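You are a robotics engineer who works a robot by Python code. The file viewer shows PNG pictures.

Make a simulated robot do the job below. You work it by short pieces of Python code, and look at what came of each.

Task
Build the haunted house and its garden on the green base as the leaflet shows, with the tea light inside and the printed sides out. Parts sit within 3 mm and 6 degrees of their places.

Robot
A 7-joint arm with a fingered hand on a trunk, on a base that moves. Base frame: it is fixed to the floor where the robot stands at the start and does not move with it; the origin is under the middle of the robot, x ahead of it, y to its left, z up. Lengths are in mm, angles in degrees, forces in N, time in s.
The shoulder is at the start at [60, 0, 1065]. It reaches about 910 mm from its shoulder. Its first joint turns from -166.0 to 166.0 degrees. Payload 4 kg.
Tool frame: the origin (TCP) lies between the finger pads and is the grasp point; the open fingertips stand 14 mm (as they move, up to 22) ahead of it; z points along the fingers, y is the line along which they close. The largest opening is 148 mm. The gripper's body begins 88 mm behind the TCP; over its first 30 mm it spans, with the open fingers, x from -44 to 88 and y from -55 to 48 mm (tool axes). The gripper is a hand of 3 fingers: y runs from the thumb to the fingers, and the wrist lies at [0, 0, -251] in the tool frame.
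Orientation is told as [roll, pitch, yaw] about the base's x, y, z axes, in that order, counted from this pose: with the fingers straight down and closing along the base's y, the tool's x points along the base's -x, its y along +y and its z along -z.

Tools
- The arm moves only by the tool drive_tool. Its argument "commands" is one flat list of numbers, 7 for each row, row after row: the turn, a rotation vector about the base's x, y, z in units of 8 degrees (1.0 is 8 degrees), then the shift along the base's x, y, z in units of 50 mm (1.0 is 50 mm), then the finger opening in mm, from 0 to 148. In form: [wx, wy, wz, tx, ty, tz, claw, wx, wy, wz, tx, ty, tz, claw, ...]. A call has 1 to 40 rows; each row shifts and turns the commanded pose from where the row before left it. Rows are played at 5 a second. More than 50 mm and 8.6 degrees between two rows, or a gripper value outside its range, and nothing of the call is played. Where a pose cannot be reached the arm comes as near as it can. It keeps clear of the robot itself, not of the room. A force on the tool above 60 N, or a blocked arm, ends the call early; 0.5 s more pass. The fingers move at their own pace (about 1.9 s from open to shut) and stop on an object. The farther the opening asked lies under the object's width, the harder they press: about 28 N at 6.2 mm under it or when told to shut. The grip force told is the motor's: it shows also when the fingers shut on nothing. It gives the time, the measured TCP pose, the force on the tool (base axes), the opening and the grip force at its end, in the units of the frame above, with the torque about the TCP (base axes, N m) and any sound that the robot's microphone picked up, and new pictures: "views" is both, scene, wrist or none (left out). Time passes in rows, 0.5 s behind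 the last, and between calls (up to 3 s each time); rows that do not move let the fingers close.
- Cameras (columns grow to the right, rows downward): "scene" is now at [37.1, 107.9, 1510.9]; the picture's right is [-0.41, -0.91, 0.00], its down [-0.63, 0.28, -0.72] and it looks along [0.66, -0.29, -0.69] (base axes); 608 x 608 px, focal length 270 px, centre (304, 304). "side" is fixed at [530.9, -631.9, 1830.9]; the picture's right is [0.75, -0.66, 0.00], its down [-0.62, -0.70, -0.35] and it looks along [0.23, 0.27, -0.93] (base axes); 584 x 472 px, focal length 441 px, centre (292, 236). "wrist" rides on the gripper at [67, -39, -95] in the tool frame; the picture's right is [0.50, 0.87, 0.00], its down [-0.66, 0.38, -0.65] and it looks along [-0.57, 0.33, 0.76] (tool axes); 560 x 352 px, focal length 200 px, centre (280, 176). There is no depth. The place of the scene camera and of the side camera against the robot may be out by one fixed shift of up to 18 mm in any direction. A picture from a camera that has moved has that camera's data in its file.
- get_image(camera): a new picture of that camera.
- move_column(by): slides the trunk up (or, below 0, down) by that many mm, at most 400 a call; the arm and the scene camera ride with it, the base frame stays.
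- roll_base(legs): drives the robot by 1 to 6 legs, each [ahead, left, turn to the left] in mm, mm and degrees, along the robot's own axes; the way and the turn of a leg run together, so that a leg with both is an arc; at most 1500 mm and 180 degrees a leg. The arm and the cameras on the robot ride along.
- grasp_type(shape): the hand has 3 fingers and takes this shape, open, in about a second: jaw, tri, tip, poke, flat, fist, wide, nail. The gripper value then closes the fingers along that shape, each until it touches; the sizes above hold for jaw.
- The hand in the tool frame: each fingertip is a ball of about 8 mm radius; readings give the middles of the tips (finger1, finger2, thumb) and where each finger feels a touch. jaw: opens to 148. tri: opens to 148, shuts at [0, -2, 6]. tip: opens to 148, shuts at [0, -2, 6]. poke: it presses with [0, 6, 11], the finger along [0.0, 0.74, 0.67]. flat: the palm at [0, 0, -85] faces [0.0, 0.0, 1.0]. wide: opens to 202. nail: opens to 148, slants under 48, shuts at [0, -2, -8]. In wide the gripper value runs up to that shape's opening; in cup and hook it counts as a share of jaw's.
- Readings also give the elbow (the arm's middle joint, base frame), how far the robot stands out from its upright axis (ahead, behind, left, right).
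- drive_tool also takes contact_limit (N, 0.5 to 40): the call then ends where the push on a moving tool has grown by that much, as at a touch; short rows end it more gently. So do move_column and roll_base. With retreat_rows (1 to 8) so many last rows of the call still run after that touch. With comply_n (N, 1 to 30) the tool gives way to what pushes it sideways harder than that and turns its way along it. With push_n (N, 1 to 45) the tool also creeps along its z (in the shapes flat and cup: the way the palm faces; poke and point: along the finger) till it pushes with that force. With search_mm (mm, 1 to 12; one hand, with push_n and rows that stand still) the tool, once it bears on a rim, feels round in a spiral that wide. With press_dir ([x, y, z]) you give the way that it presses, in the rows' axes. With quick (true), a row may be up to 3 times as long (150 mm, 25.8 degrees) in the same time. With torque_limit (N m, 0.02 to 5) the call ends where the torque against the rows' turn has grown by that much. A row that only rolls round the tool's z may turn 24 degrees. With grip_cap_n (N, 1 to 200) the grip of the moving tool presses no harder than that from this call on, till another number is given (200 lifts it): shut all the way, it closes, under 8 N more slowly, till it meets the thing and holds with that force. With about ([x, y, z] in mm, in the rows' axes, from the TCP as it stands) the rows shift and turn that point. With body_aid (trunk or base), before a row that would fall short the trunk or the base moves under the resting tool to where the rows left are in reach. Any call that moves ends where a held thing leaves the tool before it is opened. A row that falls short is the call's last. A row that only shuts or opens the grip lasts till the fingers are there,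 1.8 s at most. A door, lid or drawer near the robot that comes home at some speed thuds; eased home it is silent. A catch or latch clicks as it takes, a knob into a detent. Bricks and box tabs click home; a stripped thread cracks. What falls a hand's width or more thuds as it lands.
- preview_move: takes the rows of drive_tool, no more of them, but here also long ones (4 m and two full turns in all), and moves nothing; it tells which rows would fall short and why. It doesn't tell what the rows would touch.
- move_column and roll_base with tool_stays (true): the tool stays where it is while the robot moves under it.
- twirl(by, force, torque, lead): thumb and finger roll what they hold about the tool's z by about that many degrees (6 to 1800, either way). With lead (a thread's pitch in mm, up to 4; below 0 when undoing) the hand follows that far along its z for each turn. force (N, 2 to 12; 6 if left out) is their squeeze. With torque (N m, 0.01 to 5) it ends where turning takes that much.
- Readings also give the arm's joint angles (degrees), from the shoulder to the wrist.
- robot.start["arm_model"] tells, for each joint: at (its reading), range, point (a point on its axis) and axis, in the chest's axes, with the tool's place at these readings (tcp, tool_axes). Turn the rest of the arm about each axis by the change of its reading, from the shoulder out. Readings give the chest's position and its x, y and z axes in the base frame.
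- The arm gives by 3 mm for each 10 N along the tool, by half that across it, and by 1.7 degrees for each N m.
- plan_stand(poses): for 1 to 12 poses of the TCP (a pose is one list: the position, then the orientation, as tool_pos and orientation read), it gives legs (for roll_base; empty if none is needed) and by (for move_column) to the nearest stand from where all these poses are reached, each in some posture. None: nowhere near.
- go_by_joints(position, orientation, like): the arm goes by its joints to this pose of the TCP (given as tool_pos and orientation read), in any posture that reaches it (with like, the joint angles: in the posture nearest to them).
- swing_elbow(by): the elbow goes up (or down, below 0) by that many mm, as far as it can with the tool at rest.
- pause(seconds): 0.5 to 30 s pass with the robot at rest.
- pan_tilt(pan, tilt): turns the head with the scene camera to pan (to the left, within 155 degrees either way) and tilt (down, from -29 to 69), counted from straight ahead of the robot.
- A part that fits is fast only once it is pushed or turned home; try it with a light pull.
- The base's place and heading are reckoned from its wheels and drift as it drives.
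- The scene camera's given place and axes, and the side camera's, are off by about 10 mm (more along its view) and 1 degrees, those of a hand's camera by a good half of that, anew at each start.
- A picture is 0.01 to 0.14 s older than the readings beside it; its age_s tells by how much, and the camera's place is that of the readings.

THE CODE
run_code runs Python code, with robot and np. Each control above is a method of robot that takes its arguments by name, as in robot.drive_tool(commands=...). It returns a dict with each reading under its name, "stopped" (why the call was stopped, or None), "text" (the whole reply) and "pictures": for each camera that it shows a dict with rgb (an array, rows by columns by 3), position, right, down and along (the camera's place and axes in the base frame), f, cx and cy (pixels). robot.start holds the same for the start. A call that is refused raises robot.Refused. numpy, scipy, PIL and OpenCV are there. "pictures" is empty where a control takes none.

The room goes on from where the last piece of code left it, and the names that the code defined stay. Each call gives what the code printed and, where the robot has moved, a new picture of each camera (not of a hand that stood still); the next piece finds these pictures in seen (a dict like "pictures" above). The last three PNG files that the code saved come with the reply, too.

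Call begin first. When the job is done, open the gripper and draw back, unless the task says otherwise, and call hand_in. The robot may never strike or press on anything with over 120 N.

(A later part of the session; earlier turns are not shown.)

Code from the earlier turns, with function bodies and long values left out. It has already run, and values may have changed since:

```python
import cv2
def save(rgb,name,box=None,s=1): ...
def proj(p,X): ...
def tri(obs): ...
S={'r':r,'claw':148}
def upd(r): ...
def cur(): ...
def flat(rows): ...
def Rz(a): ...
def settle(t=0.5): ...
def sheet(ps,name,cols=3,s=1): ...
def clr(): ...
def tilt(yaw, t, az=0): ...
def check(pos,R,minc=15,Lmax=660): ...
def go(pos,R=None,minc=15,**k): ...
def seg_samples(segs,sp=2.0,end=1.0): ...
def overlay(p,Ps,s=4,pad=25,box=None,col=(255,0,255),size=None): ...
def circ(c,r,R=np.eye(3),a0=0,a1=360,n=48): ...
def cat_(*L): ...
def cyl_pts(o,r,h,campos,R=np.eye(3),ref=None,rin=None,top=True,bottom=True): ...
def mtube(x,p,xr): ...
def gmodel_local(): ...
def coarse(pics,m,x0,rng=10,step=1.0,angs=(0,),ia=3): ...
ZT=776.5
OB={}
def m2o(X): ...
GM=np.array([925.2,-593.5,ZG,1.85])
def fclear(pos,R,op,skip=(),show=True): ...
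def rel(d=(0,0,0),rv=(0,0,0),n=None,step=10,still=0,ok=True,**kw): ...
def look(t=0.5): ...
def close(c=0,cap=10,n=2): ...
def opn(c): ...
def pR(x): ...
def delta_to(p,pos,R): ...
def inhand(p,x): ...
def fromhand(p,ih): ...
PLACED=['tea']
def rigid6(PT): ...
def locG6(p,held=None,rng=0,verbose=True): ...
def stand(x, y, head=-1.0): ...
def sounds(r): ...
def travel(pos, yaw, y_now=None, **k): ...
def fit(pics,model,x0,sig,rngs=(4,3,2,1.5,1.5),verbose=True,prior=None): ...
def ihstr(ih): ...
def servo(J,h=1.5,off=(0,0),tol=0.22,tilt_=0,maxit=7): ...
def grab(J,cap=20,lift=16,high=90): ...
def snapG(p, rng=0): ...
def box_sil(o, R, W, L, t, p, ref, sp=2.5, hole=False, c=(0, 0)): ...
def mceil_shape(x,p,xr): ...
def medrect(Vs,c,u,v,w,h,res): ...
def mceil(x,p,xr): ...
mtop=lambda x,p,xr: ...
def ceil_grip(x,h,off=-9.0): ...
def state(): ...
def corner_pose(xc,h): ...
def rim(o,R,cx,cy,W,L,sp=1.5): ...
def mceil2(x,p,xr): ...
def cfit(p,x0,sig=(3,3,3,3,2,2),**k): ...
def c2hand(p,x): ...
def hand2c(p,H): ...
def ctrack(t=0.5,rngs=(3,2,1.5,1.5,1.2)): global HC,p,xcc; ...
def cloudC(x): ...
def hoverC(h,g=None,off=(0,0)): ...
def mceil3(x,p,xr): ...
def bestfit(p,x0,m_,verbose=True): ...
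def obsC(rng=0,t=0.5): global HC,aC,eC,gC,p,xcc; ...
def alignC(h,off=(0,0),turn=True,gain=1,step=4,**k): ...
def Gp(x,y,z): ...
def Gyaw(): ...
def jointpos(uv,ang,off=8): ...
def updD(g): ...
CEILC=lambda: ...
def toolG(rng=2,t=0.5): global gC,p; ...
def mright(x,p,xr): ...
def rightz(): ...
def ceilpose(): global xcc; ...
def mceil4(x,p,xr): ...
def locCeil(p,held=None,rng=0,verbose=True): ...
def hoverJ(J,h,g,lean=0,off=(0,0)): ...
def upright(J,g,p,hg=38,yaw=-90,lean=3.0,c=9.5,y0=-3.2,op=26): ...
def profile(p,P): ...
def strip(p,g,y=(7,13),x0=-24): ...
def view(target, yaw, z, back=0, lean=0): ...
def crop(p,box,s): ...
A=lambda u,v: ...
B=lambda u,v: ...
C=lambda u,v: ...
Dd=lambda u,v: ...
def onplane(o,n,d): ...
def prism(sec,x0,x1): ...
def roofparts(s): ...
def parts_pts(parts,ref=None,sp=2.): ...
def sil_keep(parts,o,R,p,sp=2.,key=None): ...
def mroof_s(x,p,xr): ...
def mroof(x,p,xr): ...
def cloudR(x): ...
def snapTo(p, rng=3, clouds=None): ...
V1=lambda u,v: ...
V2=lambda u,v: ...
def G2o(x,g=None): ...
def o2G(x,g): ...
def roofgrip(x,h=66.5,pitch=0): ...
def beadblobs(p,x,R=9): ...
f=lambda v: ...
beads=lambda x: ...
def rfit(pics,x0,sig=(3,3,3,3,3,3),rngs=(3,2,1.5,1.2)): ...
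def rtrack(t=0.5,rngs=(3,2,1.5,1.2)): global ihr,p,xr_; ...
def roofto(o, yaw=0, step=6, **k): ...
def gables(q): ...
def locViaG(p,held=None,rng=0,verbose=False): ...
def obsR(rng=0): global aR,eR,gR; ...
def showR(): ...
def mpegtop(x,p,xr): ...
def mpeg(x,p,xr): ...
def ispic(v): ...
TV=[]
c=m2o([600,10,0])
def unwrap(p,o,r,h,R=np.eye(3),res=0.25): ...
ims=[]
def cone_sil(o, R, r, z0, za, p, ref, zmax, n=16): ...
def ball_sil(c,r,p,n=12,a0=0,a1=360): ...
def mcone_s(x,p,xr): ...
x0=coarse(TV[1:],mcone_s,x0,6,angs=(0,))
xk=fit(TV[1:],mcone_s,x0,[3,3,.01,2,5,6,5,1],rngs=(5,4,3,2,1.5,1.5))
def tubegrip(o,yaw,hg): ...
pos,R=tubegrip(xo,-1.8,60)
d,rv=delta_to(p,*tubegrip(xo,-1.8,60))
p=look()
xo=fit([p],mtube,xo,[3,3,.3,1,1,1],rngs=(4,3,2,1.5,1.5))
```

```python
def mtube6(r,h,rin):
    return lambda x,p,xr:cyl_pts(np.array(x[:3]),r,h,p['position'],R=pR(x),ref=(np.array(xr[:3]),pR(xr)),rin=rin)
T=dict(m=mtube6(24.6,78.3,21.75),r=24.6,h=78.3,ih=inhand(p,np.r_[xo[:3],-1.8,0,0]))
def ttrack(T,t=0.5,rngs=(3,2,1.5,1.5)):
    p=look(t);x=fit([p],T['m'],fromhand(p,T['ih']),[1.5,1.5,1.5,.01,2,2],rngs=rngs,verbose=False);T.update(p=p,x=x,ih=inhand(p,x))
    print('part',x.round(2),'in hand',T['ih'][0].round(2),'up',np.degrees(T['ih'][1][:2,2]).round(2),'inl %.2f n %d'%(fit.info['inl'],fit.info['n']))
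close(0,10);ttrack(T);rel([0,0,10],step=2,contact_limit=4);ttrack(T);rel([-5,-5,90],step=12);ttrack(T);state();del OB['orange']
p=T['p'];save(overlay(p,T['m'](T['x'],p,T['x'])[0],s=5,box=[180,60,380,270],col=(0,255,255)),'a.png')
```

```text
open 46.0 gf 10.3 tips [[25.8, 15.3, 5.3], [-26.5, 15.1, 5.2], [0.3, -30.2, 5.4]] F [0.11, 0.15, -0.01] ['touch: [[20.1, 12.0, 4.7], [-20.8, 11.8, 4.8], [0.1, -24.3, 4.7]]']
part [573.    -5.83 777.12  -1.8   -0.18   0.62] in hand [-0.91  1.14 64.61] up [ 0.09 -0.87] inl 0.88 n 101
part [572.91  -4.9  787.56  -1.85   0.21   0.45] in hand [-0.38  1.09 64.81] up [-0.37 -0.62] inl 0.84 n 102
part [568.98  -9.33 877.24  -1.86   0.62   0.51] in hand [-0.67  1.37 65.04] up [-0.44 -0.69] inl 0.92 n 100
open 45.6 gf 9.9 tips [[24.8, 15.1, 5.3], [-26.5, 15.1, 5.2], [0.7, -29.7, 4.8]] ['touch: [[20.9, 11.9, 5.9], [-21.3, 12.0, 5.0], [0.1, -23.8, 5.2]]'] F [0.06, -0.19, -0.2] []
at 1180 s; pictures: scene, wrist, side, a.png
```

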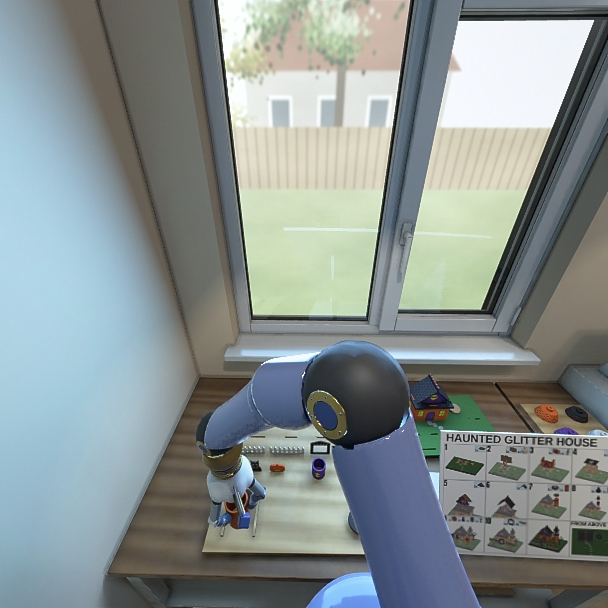

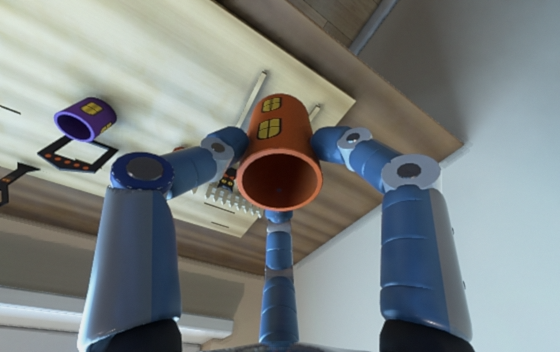

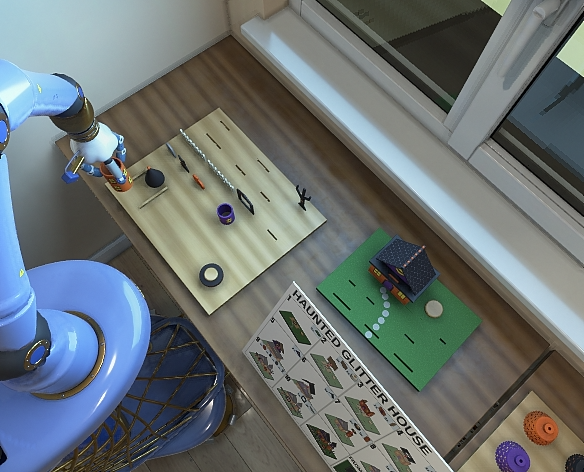

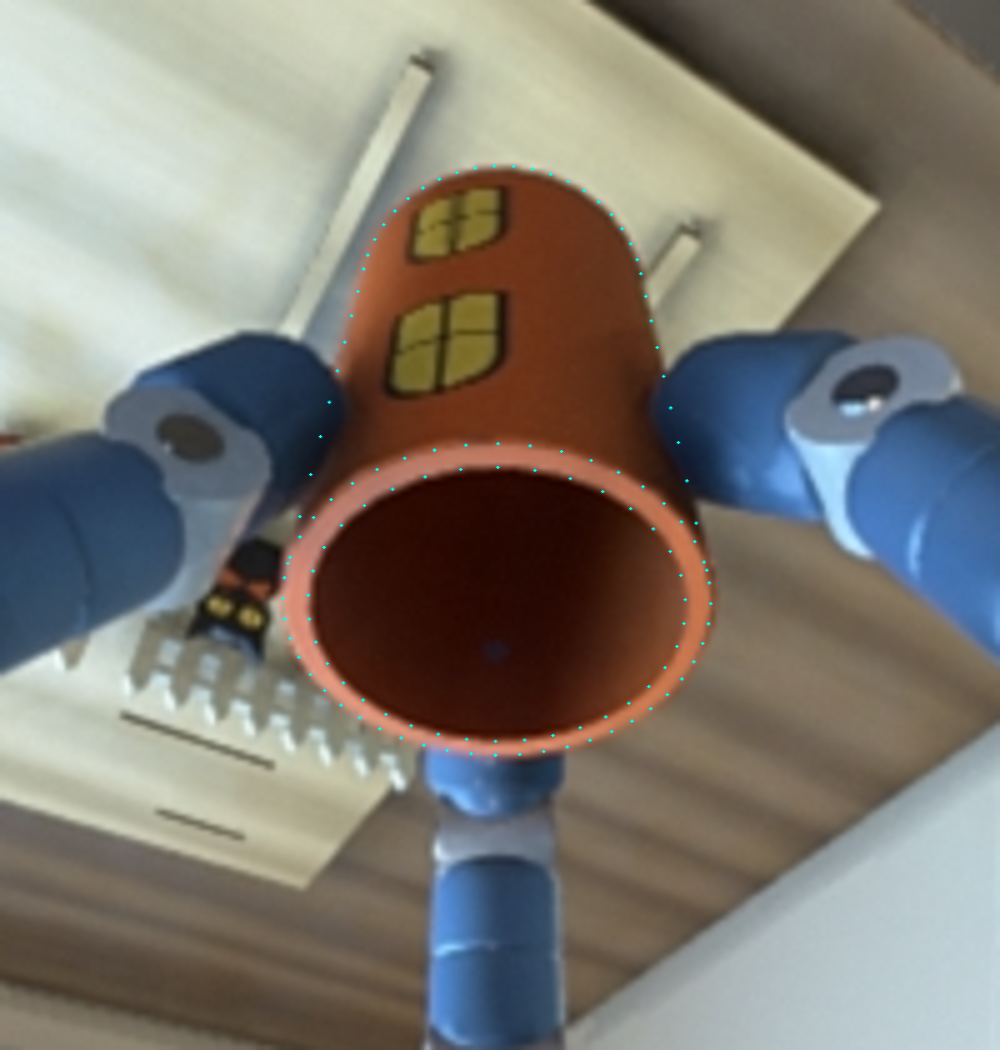

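```python
go([640,-90,1012],step=22);go([835,-310,1015],step=25);ttrack(T)
stand(227,-635)
S['D'][:]=[-4.2,-14,-0.72]
PEG=np.array([2.0,-114.0,0])
def tto(T,o,yaw=0,step=6,usepic=True,**k):
    Rr=Rz(Gyaw()+yaw)@T['ih'][1].T;pos=Gp(*o)-Rr@T['ih'][0]
    if not usepic: return go(pos,Rr,step=step)
    assert check(pos,Rr);d,rv=delta_to(T['p'],pos,Rr);return rel(d,rv,step=step,ok=False,**k)
def cloudT(T): return np.vstack([circ(T['x'][:3]+pR(T['x'])@[0,0,z],T['r']+1,pR(T['x']),n=16)[0] for z in (0,T['h'])])
def tobs(T,rng=2,t=0.5):
    ttrack(T,t);g=locG6(T['p'],cloudT(T),rng,False);gi=locG6.info
    if gi['n']>60 and gi['inl']>0.7: updD(g)
    T['g']=g;T['e']=o2G(T['x'],g)-np.r_[PEG,0,0,0];print('  rel peg',T['e'].round(2),'G n',gi['n'],'inl %.2f'%gi['inl'],'sd',gi['sd'][:3],'F',S['r']['mean force'])
go(Gp(-75,-118,230),step=15);tto(T,PEG+[-10,-4,110],step=15,usepic=False);tobs(T,10)
tto(T,PEG+[0,0,30],step=10);tobs(T)
def showT(T,extra=None):
    p=T['p'];m=rigid6(gmodel_local());pg=np.r_[G2o(np.r_[PEG,0,0,0],T['g'])[:2],T['g'][2]]
    P=[T['m'](T['x'],p,T['x'])[0],m(T['g'],p,None)[0]]+(extra if extra is not None else [circ(pg+[0,0,10],19.3)[0],circ(pg,21.3)[0]])
    save(overlay(p,P,s=4,box=[120,0,440,260],col=(0,255,255)),'a.png')
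showT(T);print(clr())
```

```text
part [ 833.45 -311.55  949.6    -1.79   -0.25   -0.54] in hand [-1.3  0.4 65. ] up [0.28 0.43] inl 0.96 n 104
base [219.9, -636.5, -1.6] chest [219.1, -634.2, 1148.8] t 1187.2 None [682.0, 323.0, 329.0, 283.0]
base [223.8, -633.1, -1.9] chest [224.1, -634.2, 1149.1] t 1187.8 None [684.0, 323.0, 329.0, 283.0]
part [ 912.18 -727.68  891.77    0.92    0.15   -0.14] in hand [-0.99  0.63 64.92] up [-0.12  0.32] inl 0.95 n 100
  rel peg [-14.91  -7.55 110.64   0.1    0.16  -0.16] G n 252 inl 0.98 sd [0.06 0.18 0.35] F [0.27, 0.1, -0.23]
part [ 925.74 -720.71  811.21    0.97    0.27    0.42] in hand [-0.97  0.51 64.97] up [-0.13  0.21] inl 0.89 n 101
  rel peg [-0.08  0.49 30.3   0.1   0.27  0.4 ] G n 205 inl 1.00 sd [0.05 0.15 0.25] F [0.12, 0.23, -0.23]
{'upper': 130, 'fore': 107, 'hand': 201, 'cam': 149}
at 1194 s; pictures: scene, wrist, side, a.png
```

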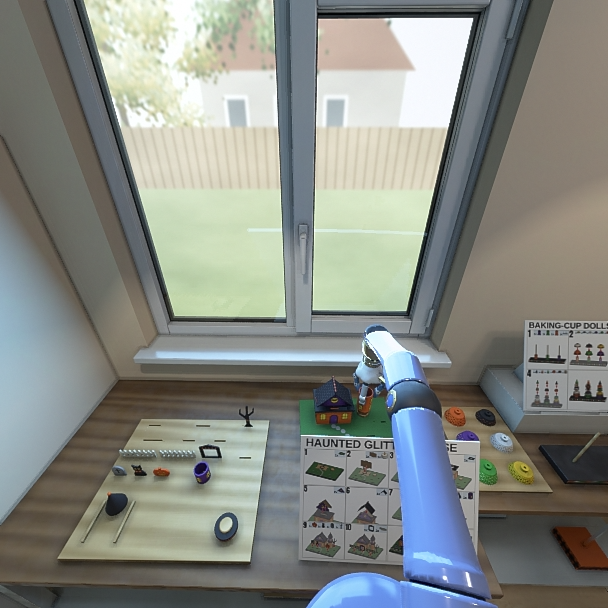

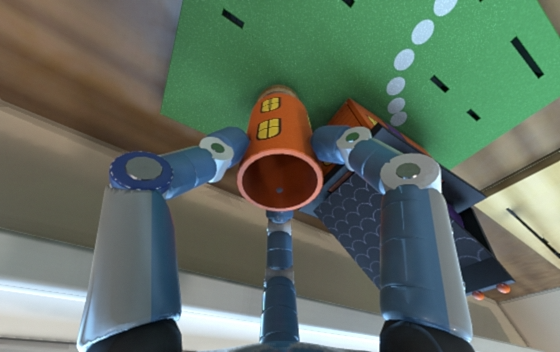

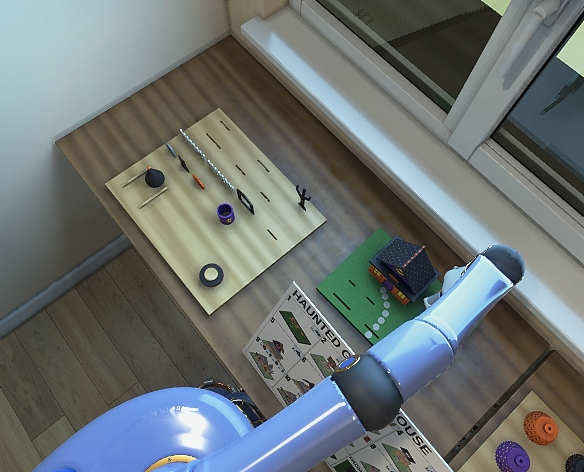

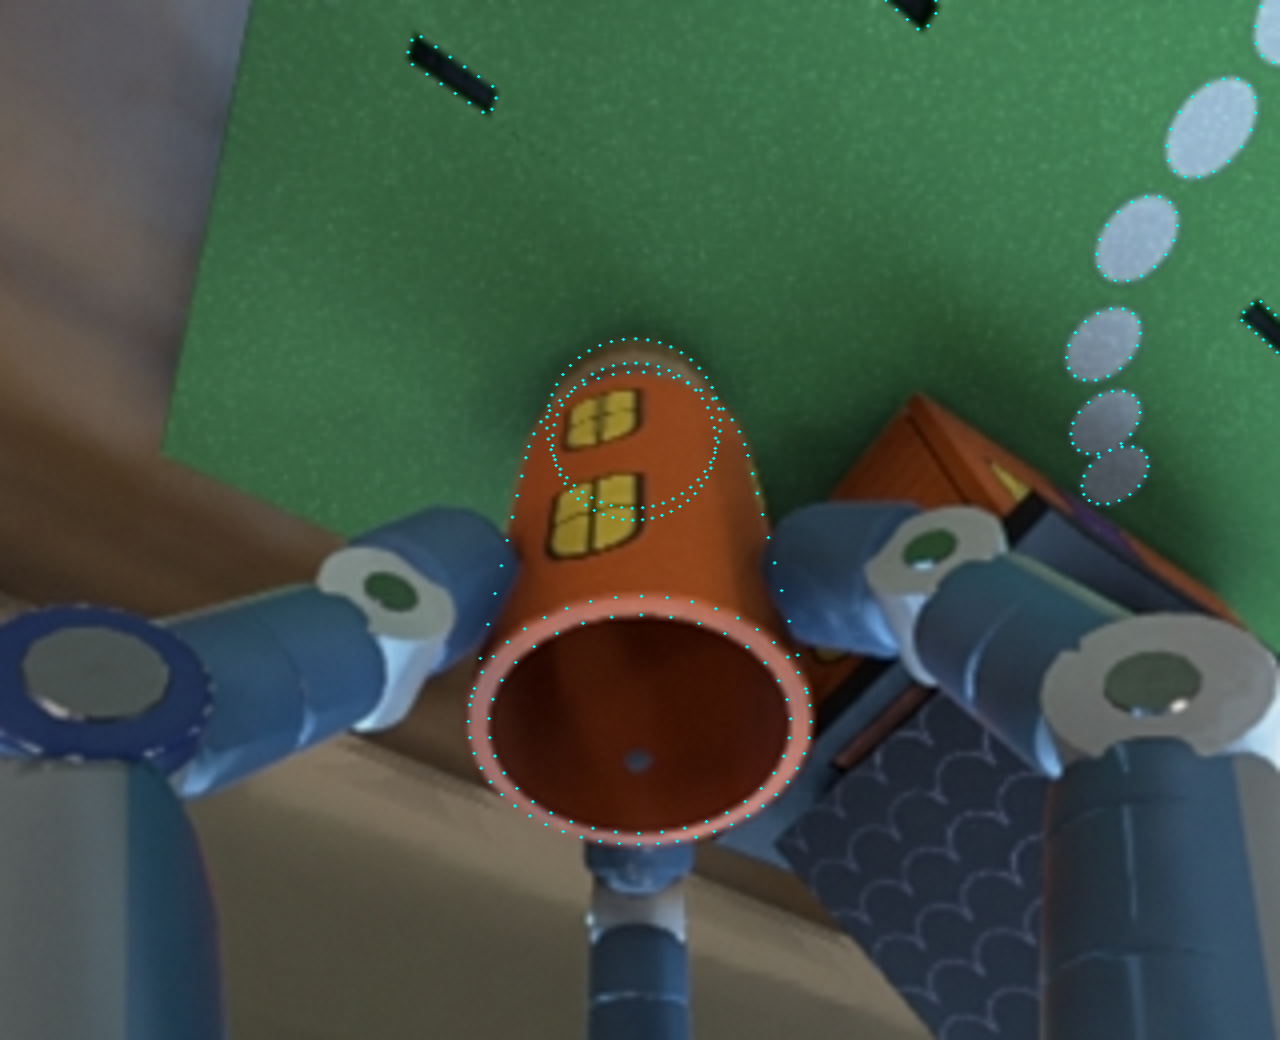

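```python
tto(T,PEG+[0,0,13],step=4);tobs(T)
if np.hypot(*T['e'][:2])>0.7: tto(T,PEG+[0,0,12],step=4);tobs(T)
r=rel([0,0,-8],step=0.8,contact_limit=1.5);tobs(T)
if T['e'][2]<6.5:
    r=rel([0,0,-8],step=0.7,contact_limit=3);print(sounds(r));tobs(T)
showT(T)
```

```text
part [ 926.91 -721.23  794.61    0.99   -0.22    0.  ] in hand [-1.05  0.53 64.91] up [-0.04  0.16] inl 0.90 n 101
  rel peg [ 1.29 -0.58 13.87  0.1  -0.24 -0.06] G n 184 inl 0.99 sd [0.05 0.14 0.24] F [-0.26, 0.02, -0.4]
part [ 924.36 -720.15  794.97    0.93    0.27    0.06] in hand [-1.05  0.5  64.91] up [-0.03  0.18] inl 0.91 n 101
  rel peg [-0.82  0.22 13.04  0.09  0.23 -0.02] G n 195 inl 0.98 sd [0.05 0.14 0.24] F [-0.07, -0.23, -0.45]
part [ 926.08 -722.12  785.46    0.96   -0.04    0.36] in hand [-1.25  1.07 65.22] up [ 0.19 -0.26] inl 0.93 n 98
  rel peg [-0.44  0.44  4.91  0.1  -0.01  0.33] G n 177 inl 0.98 sd [0.05 0.14 0.23] F [-0.17, -0.71, -0.13]
STOP stopped in row 12: the force on the tool changed by as much as was asked; the commanded pose now lies on the row's line, as far along as the tool got
[]
part [ 926.6  -720.87  779.96    0.88    0.02    0.03] in hand [-1.39  0.93 65.05] up [ 0.24 -0.01] inl 0.89 n 101
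  rel peg [-0.23  0.33 -0.51  0.11  0.02  0.04] G n 167 inl 0.99 sd [0.05 0.14 0.22] F [0.04, 0.27, 1.27]
at 1203 s; pictures: scene, wrist, side, a.png
```

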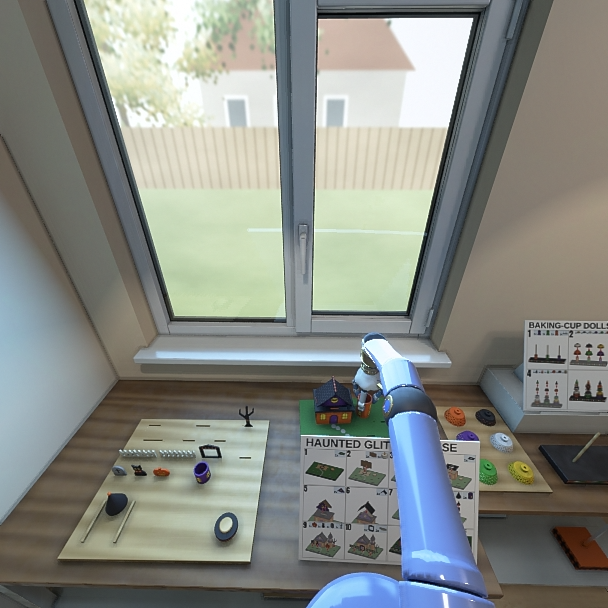

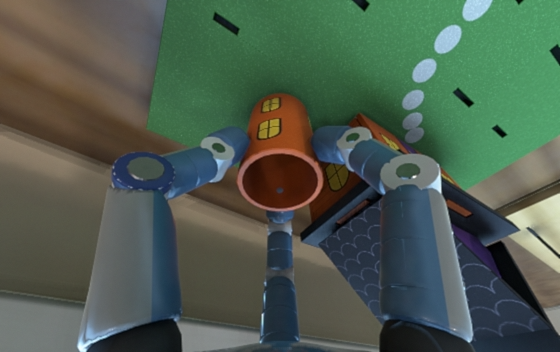

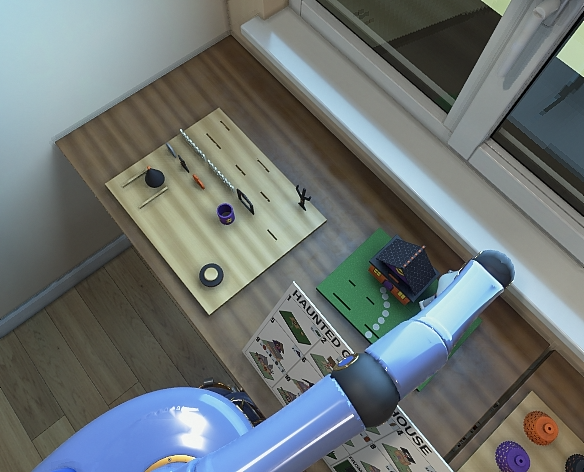

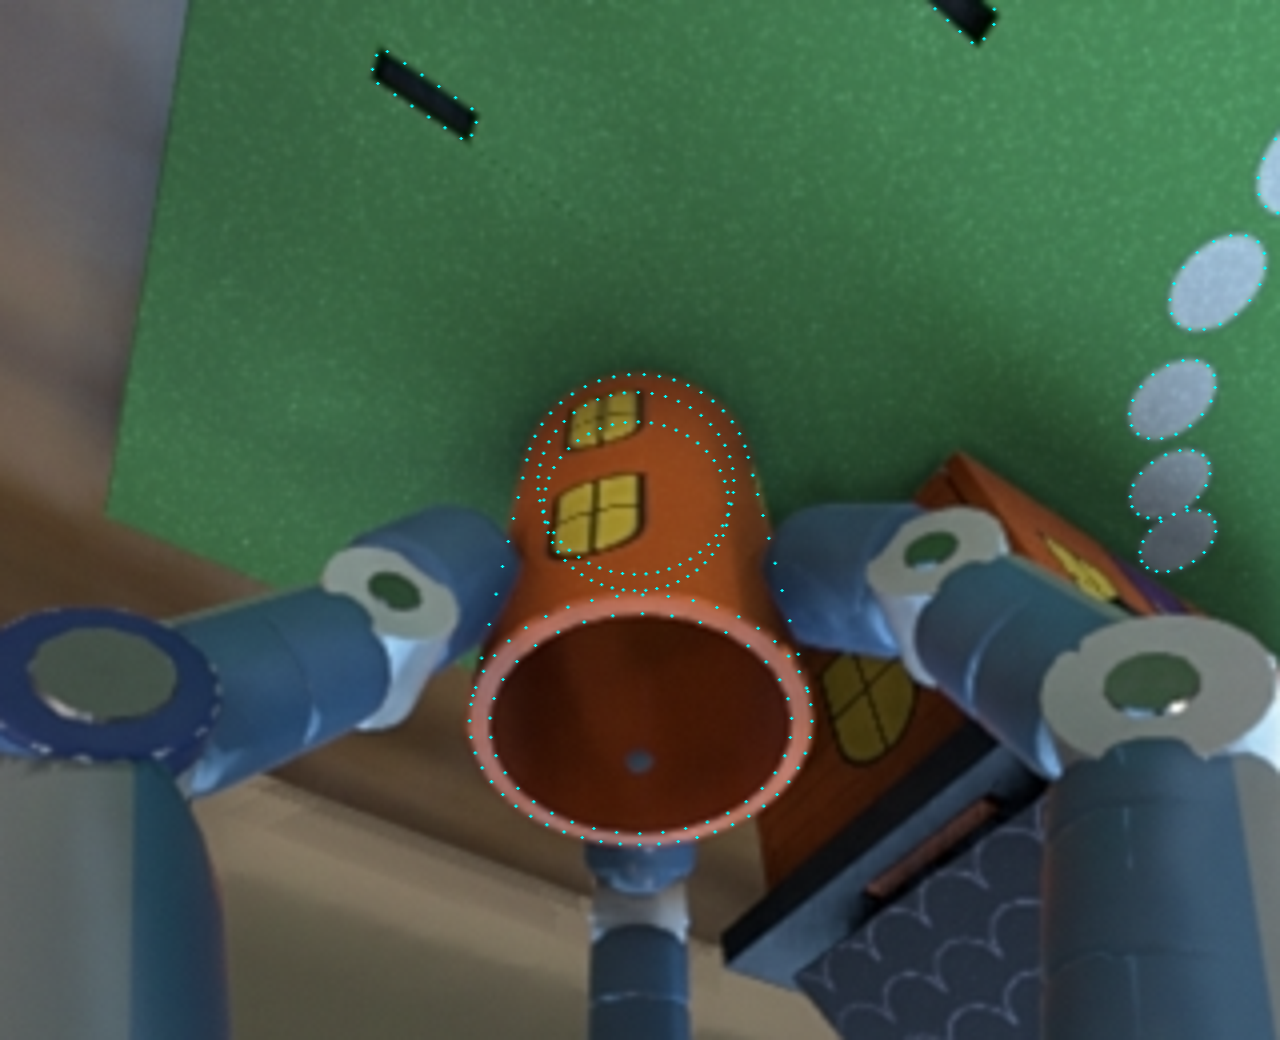

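```python
def relax(c0,c1,up,n=5):
    S['claw']=c1;upd(robot.drive_tool(commands=flat([[0]*6+[c] for c in np.linspace(c0,c1,n)])));settle(0.5);print(sounds(S['r']));rel([0,0,up],step=5)
def tubecloud(o,r,h): return np.vstack([circ(np.array(o)+[0,0,z],r,n=40)[0] for z in np.linspace(0,h,int(h/3)+1)])
def Gm(x): return GM[:3]+Rz(GM[3])@np.array(x,float)
fclear(cur()[0],cur()[1],60);relax(48,60,40)
OB['orangeT']=tubecloud(Gm(PEG),25,79);PLACED.append('orangeT')
p=look();q=snapTo(p,2);x=fit([q],mtube,[2,-114,0,24.6,78.3,21.75],[2,2,.01,.3,1,.3]);pOT=q
go(Gp(-40,-114,225),step=20);go([835,-600,1010],step=30);go([810,-400,1000],step=30);go([660,-310,950],claw=148,step=30)
S['D'][:]=[0,-12.5,-0.73]
DV=[];c=m2o([582,-300,0])
for yaw,z,back in [(-30,830,10),(-120,830,10),(-210,815,60)]:
    pos,R=view(c,yaw,z,back);travel(pos+[0,0,60],yaw,step=30,ang=8);go(pos,R,step=15);DV.append(look());print(clr());go(pos+[0,0,60],step=20)
sheet(DV,'a.png',cols=2,s=1.4)
```

```text
finger clearance {'ceil': 15.6, 'roof': 21.3, 'back': 23.2, 'front': 23.6}
[]
n 206 inl 0.99; fit [   1.23 -113.75   -0.     24.33   78.54   21.66] sd [0.2  0.14 0.01 0.11 0.39 0.1 ] n 124 inl 0.89 med 0.12
finger clearance {'disc': 37.4}
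{'upper': 315, 'fore': 174, 'hand': 115, 'cam': 170}
finger clearance {'disc': 37.4, 'purple': 51.0}
{'upper': 329, 'fore': 176, 'hand': 122, 'cam': 196}
finger clearance {'disc': 4.1, 'purple': 15.6, 'gate': 77.0}
{'upper': 316, 'fore': 144, 'hand': 118, 'cam': 150}
at 1230 s; pictures: scene, wrist, side, a.png
```

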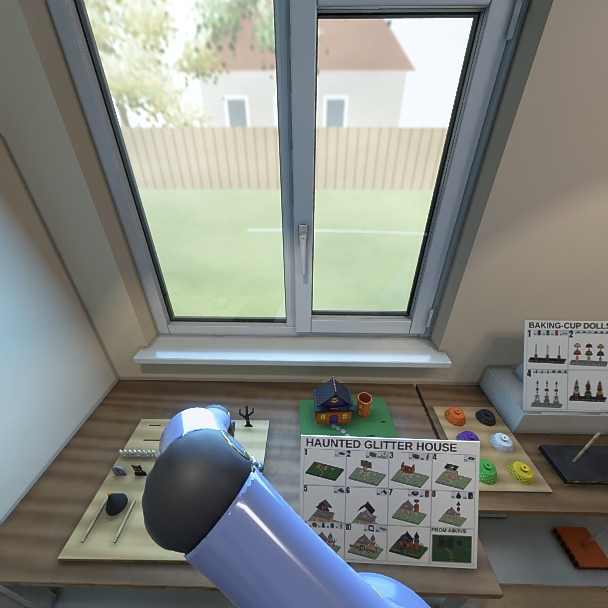

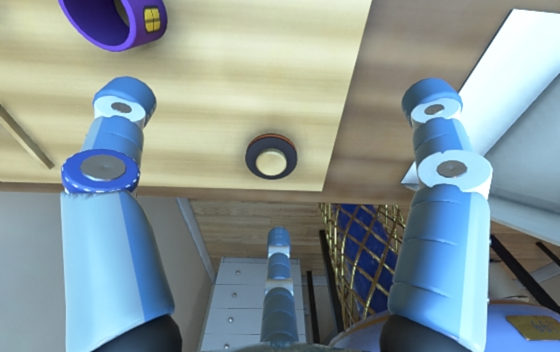

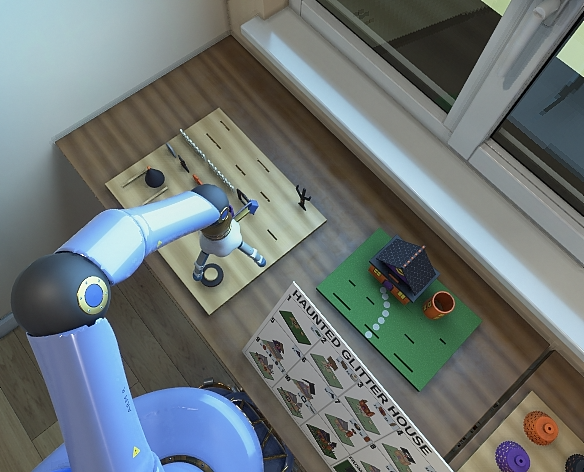

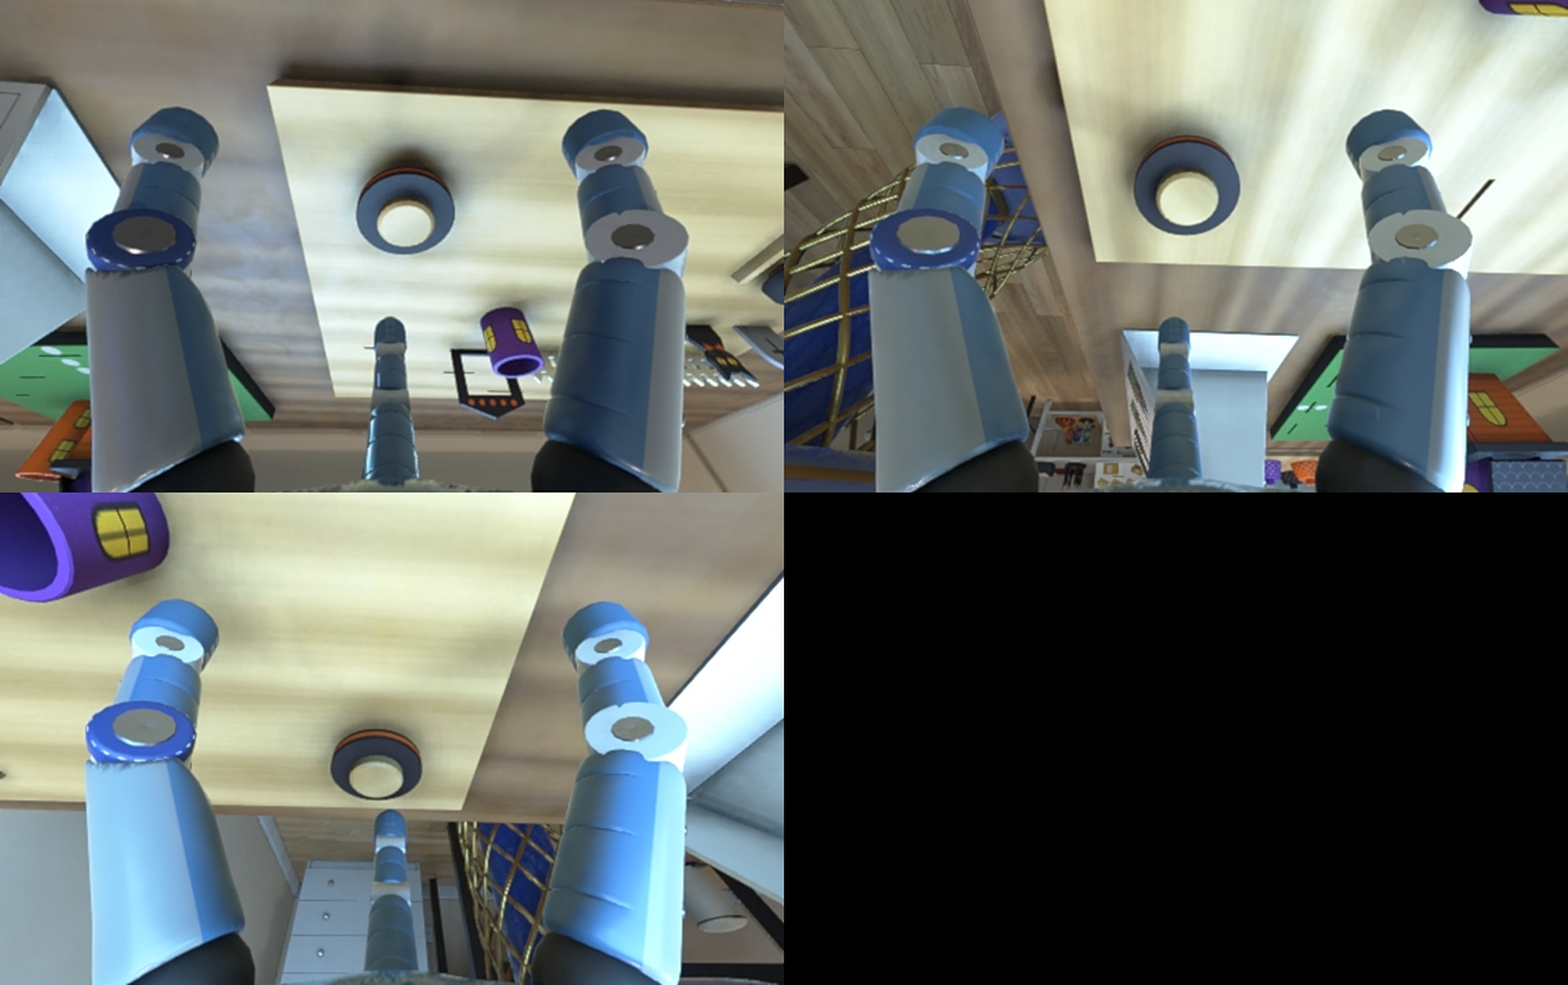

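```python
def mdisc_s(x,p,xr):
    i=[q is p for q in DV].index(True);o=np.array(x[:3])+x[10+3*i:13+3*i];c=p['position']-np.array(xr[:3]);az=np.degrees(np.arctan2(c[1],c[0]))
    return cat_(circ(o+[0,0,x[4]],x[3],a0=az+70,a1=az+290,n=50),circ(o+[0,0,x[5]],x[3],a0=az-55,a1=az+55,n=20),circ(o+[0,0,x[7]],x[6],a0=az+70,a1=az+290,n=30))
P1=lambda k,u,v:(DV[k],u,v)
print(tri([(DV[0],405.5/1.4,226/1.4),(DV[1],(1187-784)/1.4,200/1.4),(DV[2],377/1.4,(778-493)/1.4)]))
x0=np.r_[tri([(DV[0],405.5/1.4,226/1.4),(DV[1],(1187-784)/1.4,200/1.4),(DV[2],377/1.4,(778-493)/1.4)])[0][:2],ZT,29,18,10,15,27,0,0,np.zeros(9)]
xd=fit(DV,mdisc_s,x0,np.r_[3,3,.01,3,5,5,2,4,1,1,[.7,.7,.4]*3],rngs=(5,4,3,2,1.5,1.5),verbose=False);print(xd,fit.info)
save(np.vstack([np.hstack([overlay(q,mdisc_s(xd,q,xd)[0],size=(500,500),pad=10) for q in DV]),np.hstack([crop(q,[int(a) for a in np.r_[proj(q,np.array([xd[:3]+[0,0,14]]))[0]-45,proj(q,np.array([xd[:3]+[0,0,14]]))[0]-45]+[0,0,90,90]],500/90+1e-6) for q in DV])]),'a.png')
```

```text
(array([ 589.89, -301.24,  798.28]), [0.6, 1.0, 0.8])
[ 589.24 -300.89  776.5    29.1    16.93    8.11   16.23   23.31    0.      0.     -0.12    0.02   -0.18   -0.13   -0.28    0.29    0.22    0.28
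   -0.17] {'n': 297, 'inl': 0.9528619528619529, 'med': 0.07411493411634404, 'sd': array([0.42, 0.41, 0.01, 0.14, 0.56, 0.61, 0.12, 0.55, 1.  , 1.  , 0.57, 0.42, 0.3 , 0.43, 0.47, 0.3 , 0.63, 0.42, 0.31])}
at 1230 s; pictures: a.png
```

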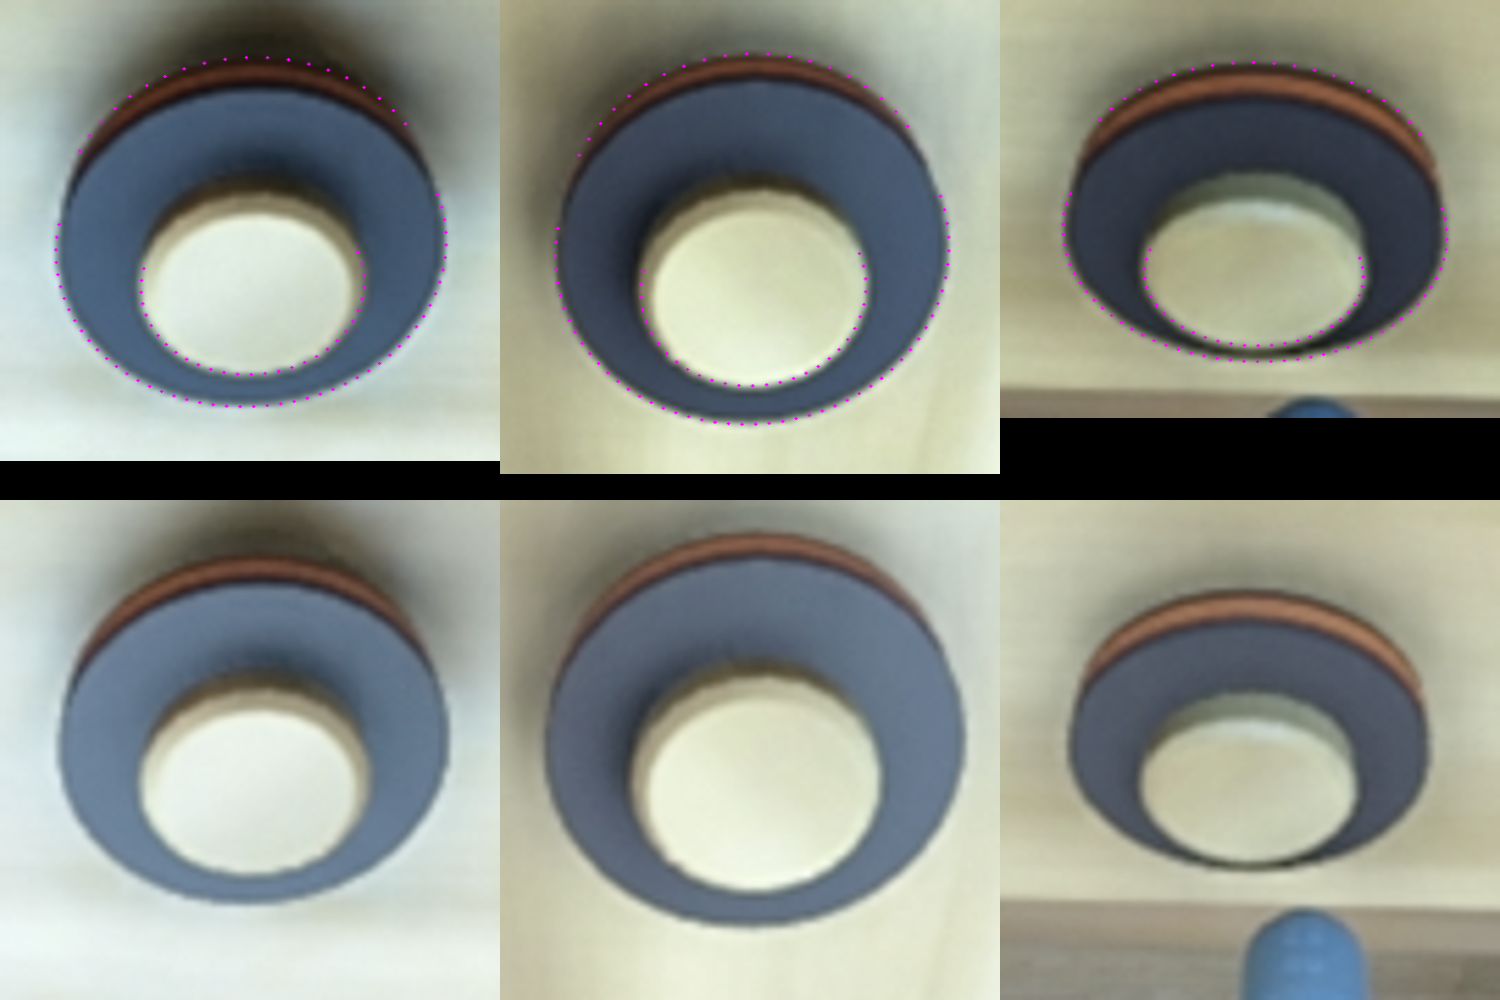

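```python
def mdisc(x,p,xr):
    o=np.array(x[:3]);R=pR(x);c=pR(xr).T@(p['position']-np.array(xr[:3]));az=np.degrees(np.arctan2(c[1],c[0]));u=R[:,2]
    return cat_(circ(o+u*16.9,29.1,R,az+70,az+290,60),circ(o+u*8.1,29.1,R,az-55,az+55,30),circ(o+u*23.3,16.23,R,az+80,az+280,36),circ(o+u*16.9,29.0,R,az-40,az+40,20))
xd=np.r_[xd[:3],0,0,0]
pos,R=tubegrip(xd,-1,12);fclear(pos,R,76,skip=('disc',))
travel(pos+[0,0,70],-120,step=25,ang=8,claw=76);travel(pos+[0,0,60],-1,step=25,ang=8);go(pos+[0,0,25],step=10)
p=look();xd=fit([p],mdisc,xd,[3,3,.3,.01,.1,.1],rngs=(4,3,2,1.5,1.5))
d,rv=delta_to(p,*tubegrip(xd,-1,12));print(d);rel([d[0],d[1],0],rv);rel([0,0,d[2]],step=3,contact_limit=2,ok=False)
for it in range(3):
    p=look();xd=fit([p],mdisc,xd,[3,3,.3,.01,.1,.1],rngs=(4,3,2,1.5,1.5));d,rv=delta_to(p,*tubegrip(xd,-1,12));print(d)
    if np.hypot(d[0],d[1])<1 and abs(d[2])<0.8: break
    rel(d*0.9)
T=dict(m=mdisc,r=29,h=25,ih=inhand(p,xd))
close(0,10);ttrack(T);rel([0,0,8],step=2,contact_limit=4);ttrack(T);rel([10,5,0],n=2);rel([-10,-5,0],n=2);ttrack(T,3);state();del OB['disc']
p=T['p'];save(overlay(p,T['m'](T['x'],p,T['x'])[0],s=6,box=[190,80,370,230],col=(0,255,255)),'a.png')
```

```text
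finger clearance {'purple': 66.3}
fit [ 591.1  -300.3   775.9     0.      0.03   -0.03] sd [0.13 0.09 0.17 0.01 0.1  0.1 ] n 145 inl 0.79 med 0.13
[  2.17   1.37 -24.01]
fit [ 590.64 -300.18  775.9     0.      0.06   -0.04] sd [0.13 0.08 0.15 0.01 0.1  0.1 ] n 140 inl 0.80 med 0.20
[ 0.52 -0.03 -0.7 ]
open 52.5 gf 10.2 tips [[30.0, 17.5, 5.8], [-29.3, 17.6, 6.6], [0.0, -32.7, 6.2]] F [-0.05, -0.08, 0.14] ['touch: [[25.8, 14.6, 5.8], [-24.6, 14.4, 5.5], [1.3, -28.3, 5.4]]']
part [ 590.43 -298.69  776.84    0.      0.33   -0.6 ] in hand [-0.32  1.58 17.65] up [-0.2   0.21] inl 0.82 n 109
part [ 589.54 -297.98  783.57   -0.02   -0.24    0.01] in hand [-0.45  1.61 17.81] up [ 0.27 -0.41] inl 0.80 n 109
part [ 590.45 -299.9   784.49   -0.03   -0.17    0.07] in hand [-0.56  1.59 17.84] up [ 0.2 -0.4] inl 0.78 n 108
open 52.5 gf 10.0 tips [[30.6, 17.5, 6.3], [-30.1, 15.0, 5.3], [0.0, -32.7, 6.2]] ['touch: [[26.1, 13.5, 5.4], [-23.3, 14.0, 4.8], [1.0, -27.6, 6.1]]'] F [0.14, -0.08, -0.04] []
at 1251 s; pictures: scene, wrist, side, a.png
```

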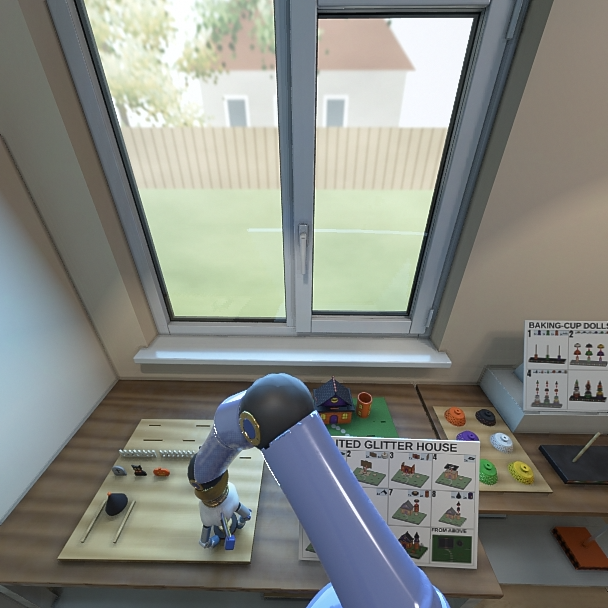

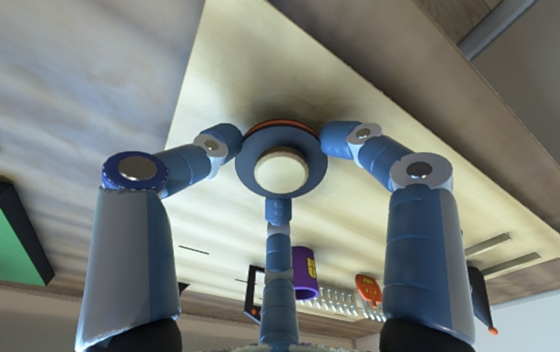

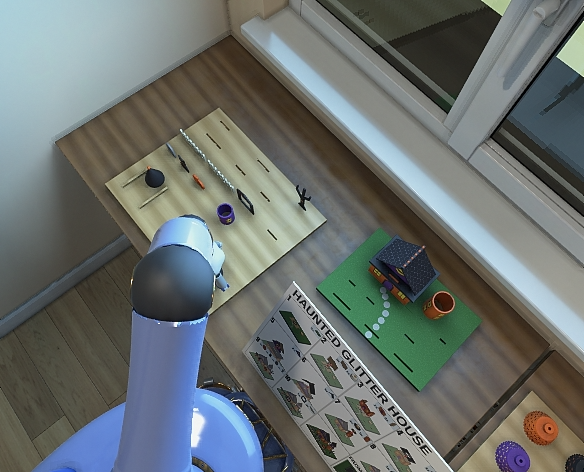

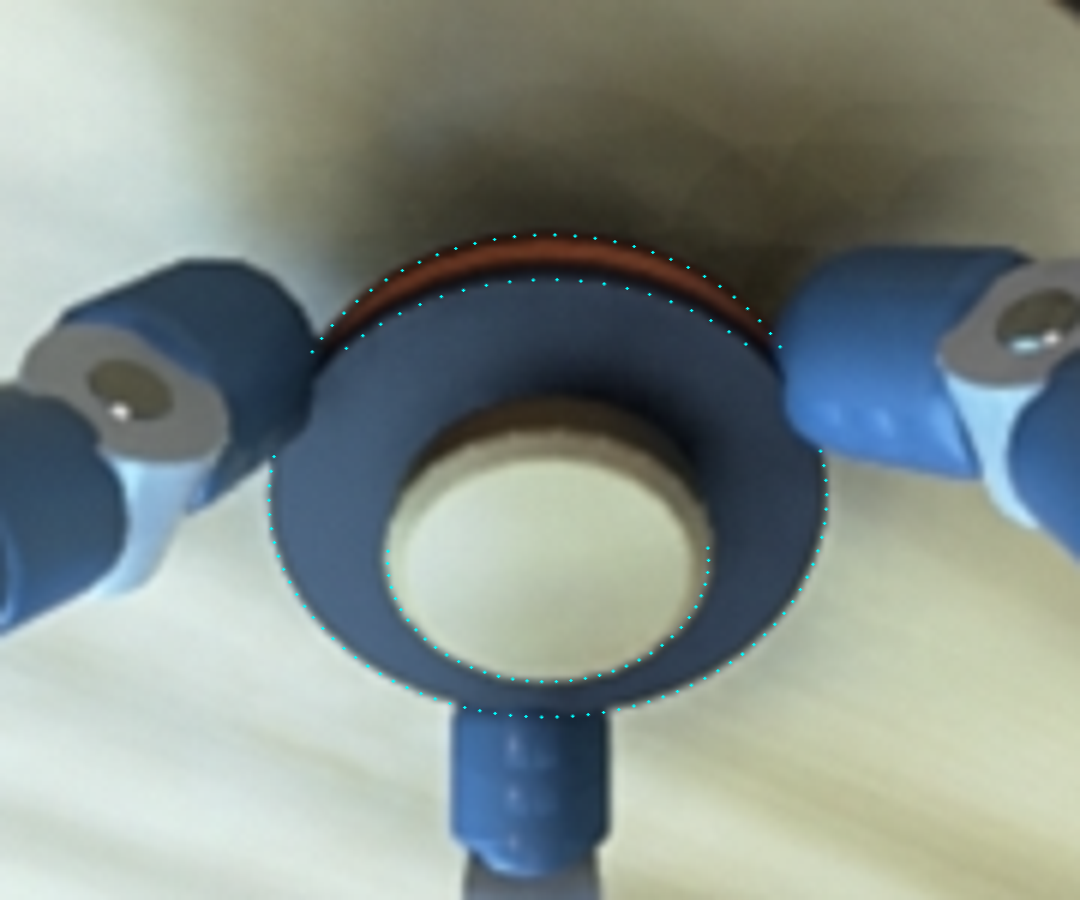

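```python
rel([0,0,60],step=15);go([660,-310,950],step=20);go([810,-400,985],step=22);go([838,-600,985],step=22);go([860,-715,975],step=22);ttrack(T)
S['D'][:]=[0,-13,-0.95]
tto(T,PEG+[0,0,115],step=12,usepic=False);tobs(T,10)
tto(T,PEG+[0,0,91],step=6);tobs(T)
def tubeov(T,z0,r,h,rin): 
    x=G2o(np.r_[PEG+[0,0,z0],0,0,0],T['g']);return mtube6(r,h,rin)(x,T['p'],x)[0]
showT(T,[tubeov(T,0,24.6,78.3,21.75)])
```

```text
part [ 860.1  -714.28  957.39    0.01   -0.88   -1.02] in hand [-0.95  1.45 17.92] up [0.79 0.69] inl 0.70 n 107
part [ 924.49 -721.83  894.29    0.87   -0.96    0.68] in hand [-2.16  2.52 19.6 ] up [1.9  0.15] inl 0.85 n 113
  rel peg [ -2.37  -1.1  114.24   0.12  -0.91   0.67] G n 213 inl 1.00 sd [0.06 0.18 0.31] F [0.13, 0.29, -0.11]
part [ 927.18 -720.14  872.83    0.98    1.2     0.58] in hand [-2.27  2.69 19.83] up [ 0.8  -0.11] inl 0.85 n 108
  rel peg [ 0.43  0.94 92.12  0.11  1.21  0.55] G n 212 inl 1.00 sd [0.06 0.16 0.28] F [-0.07, 0.1, -0.43]
at 1265 s; pictures: scene, wrist, side, a.png
```

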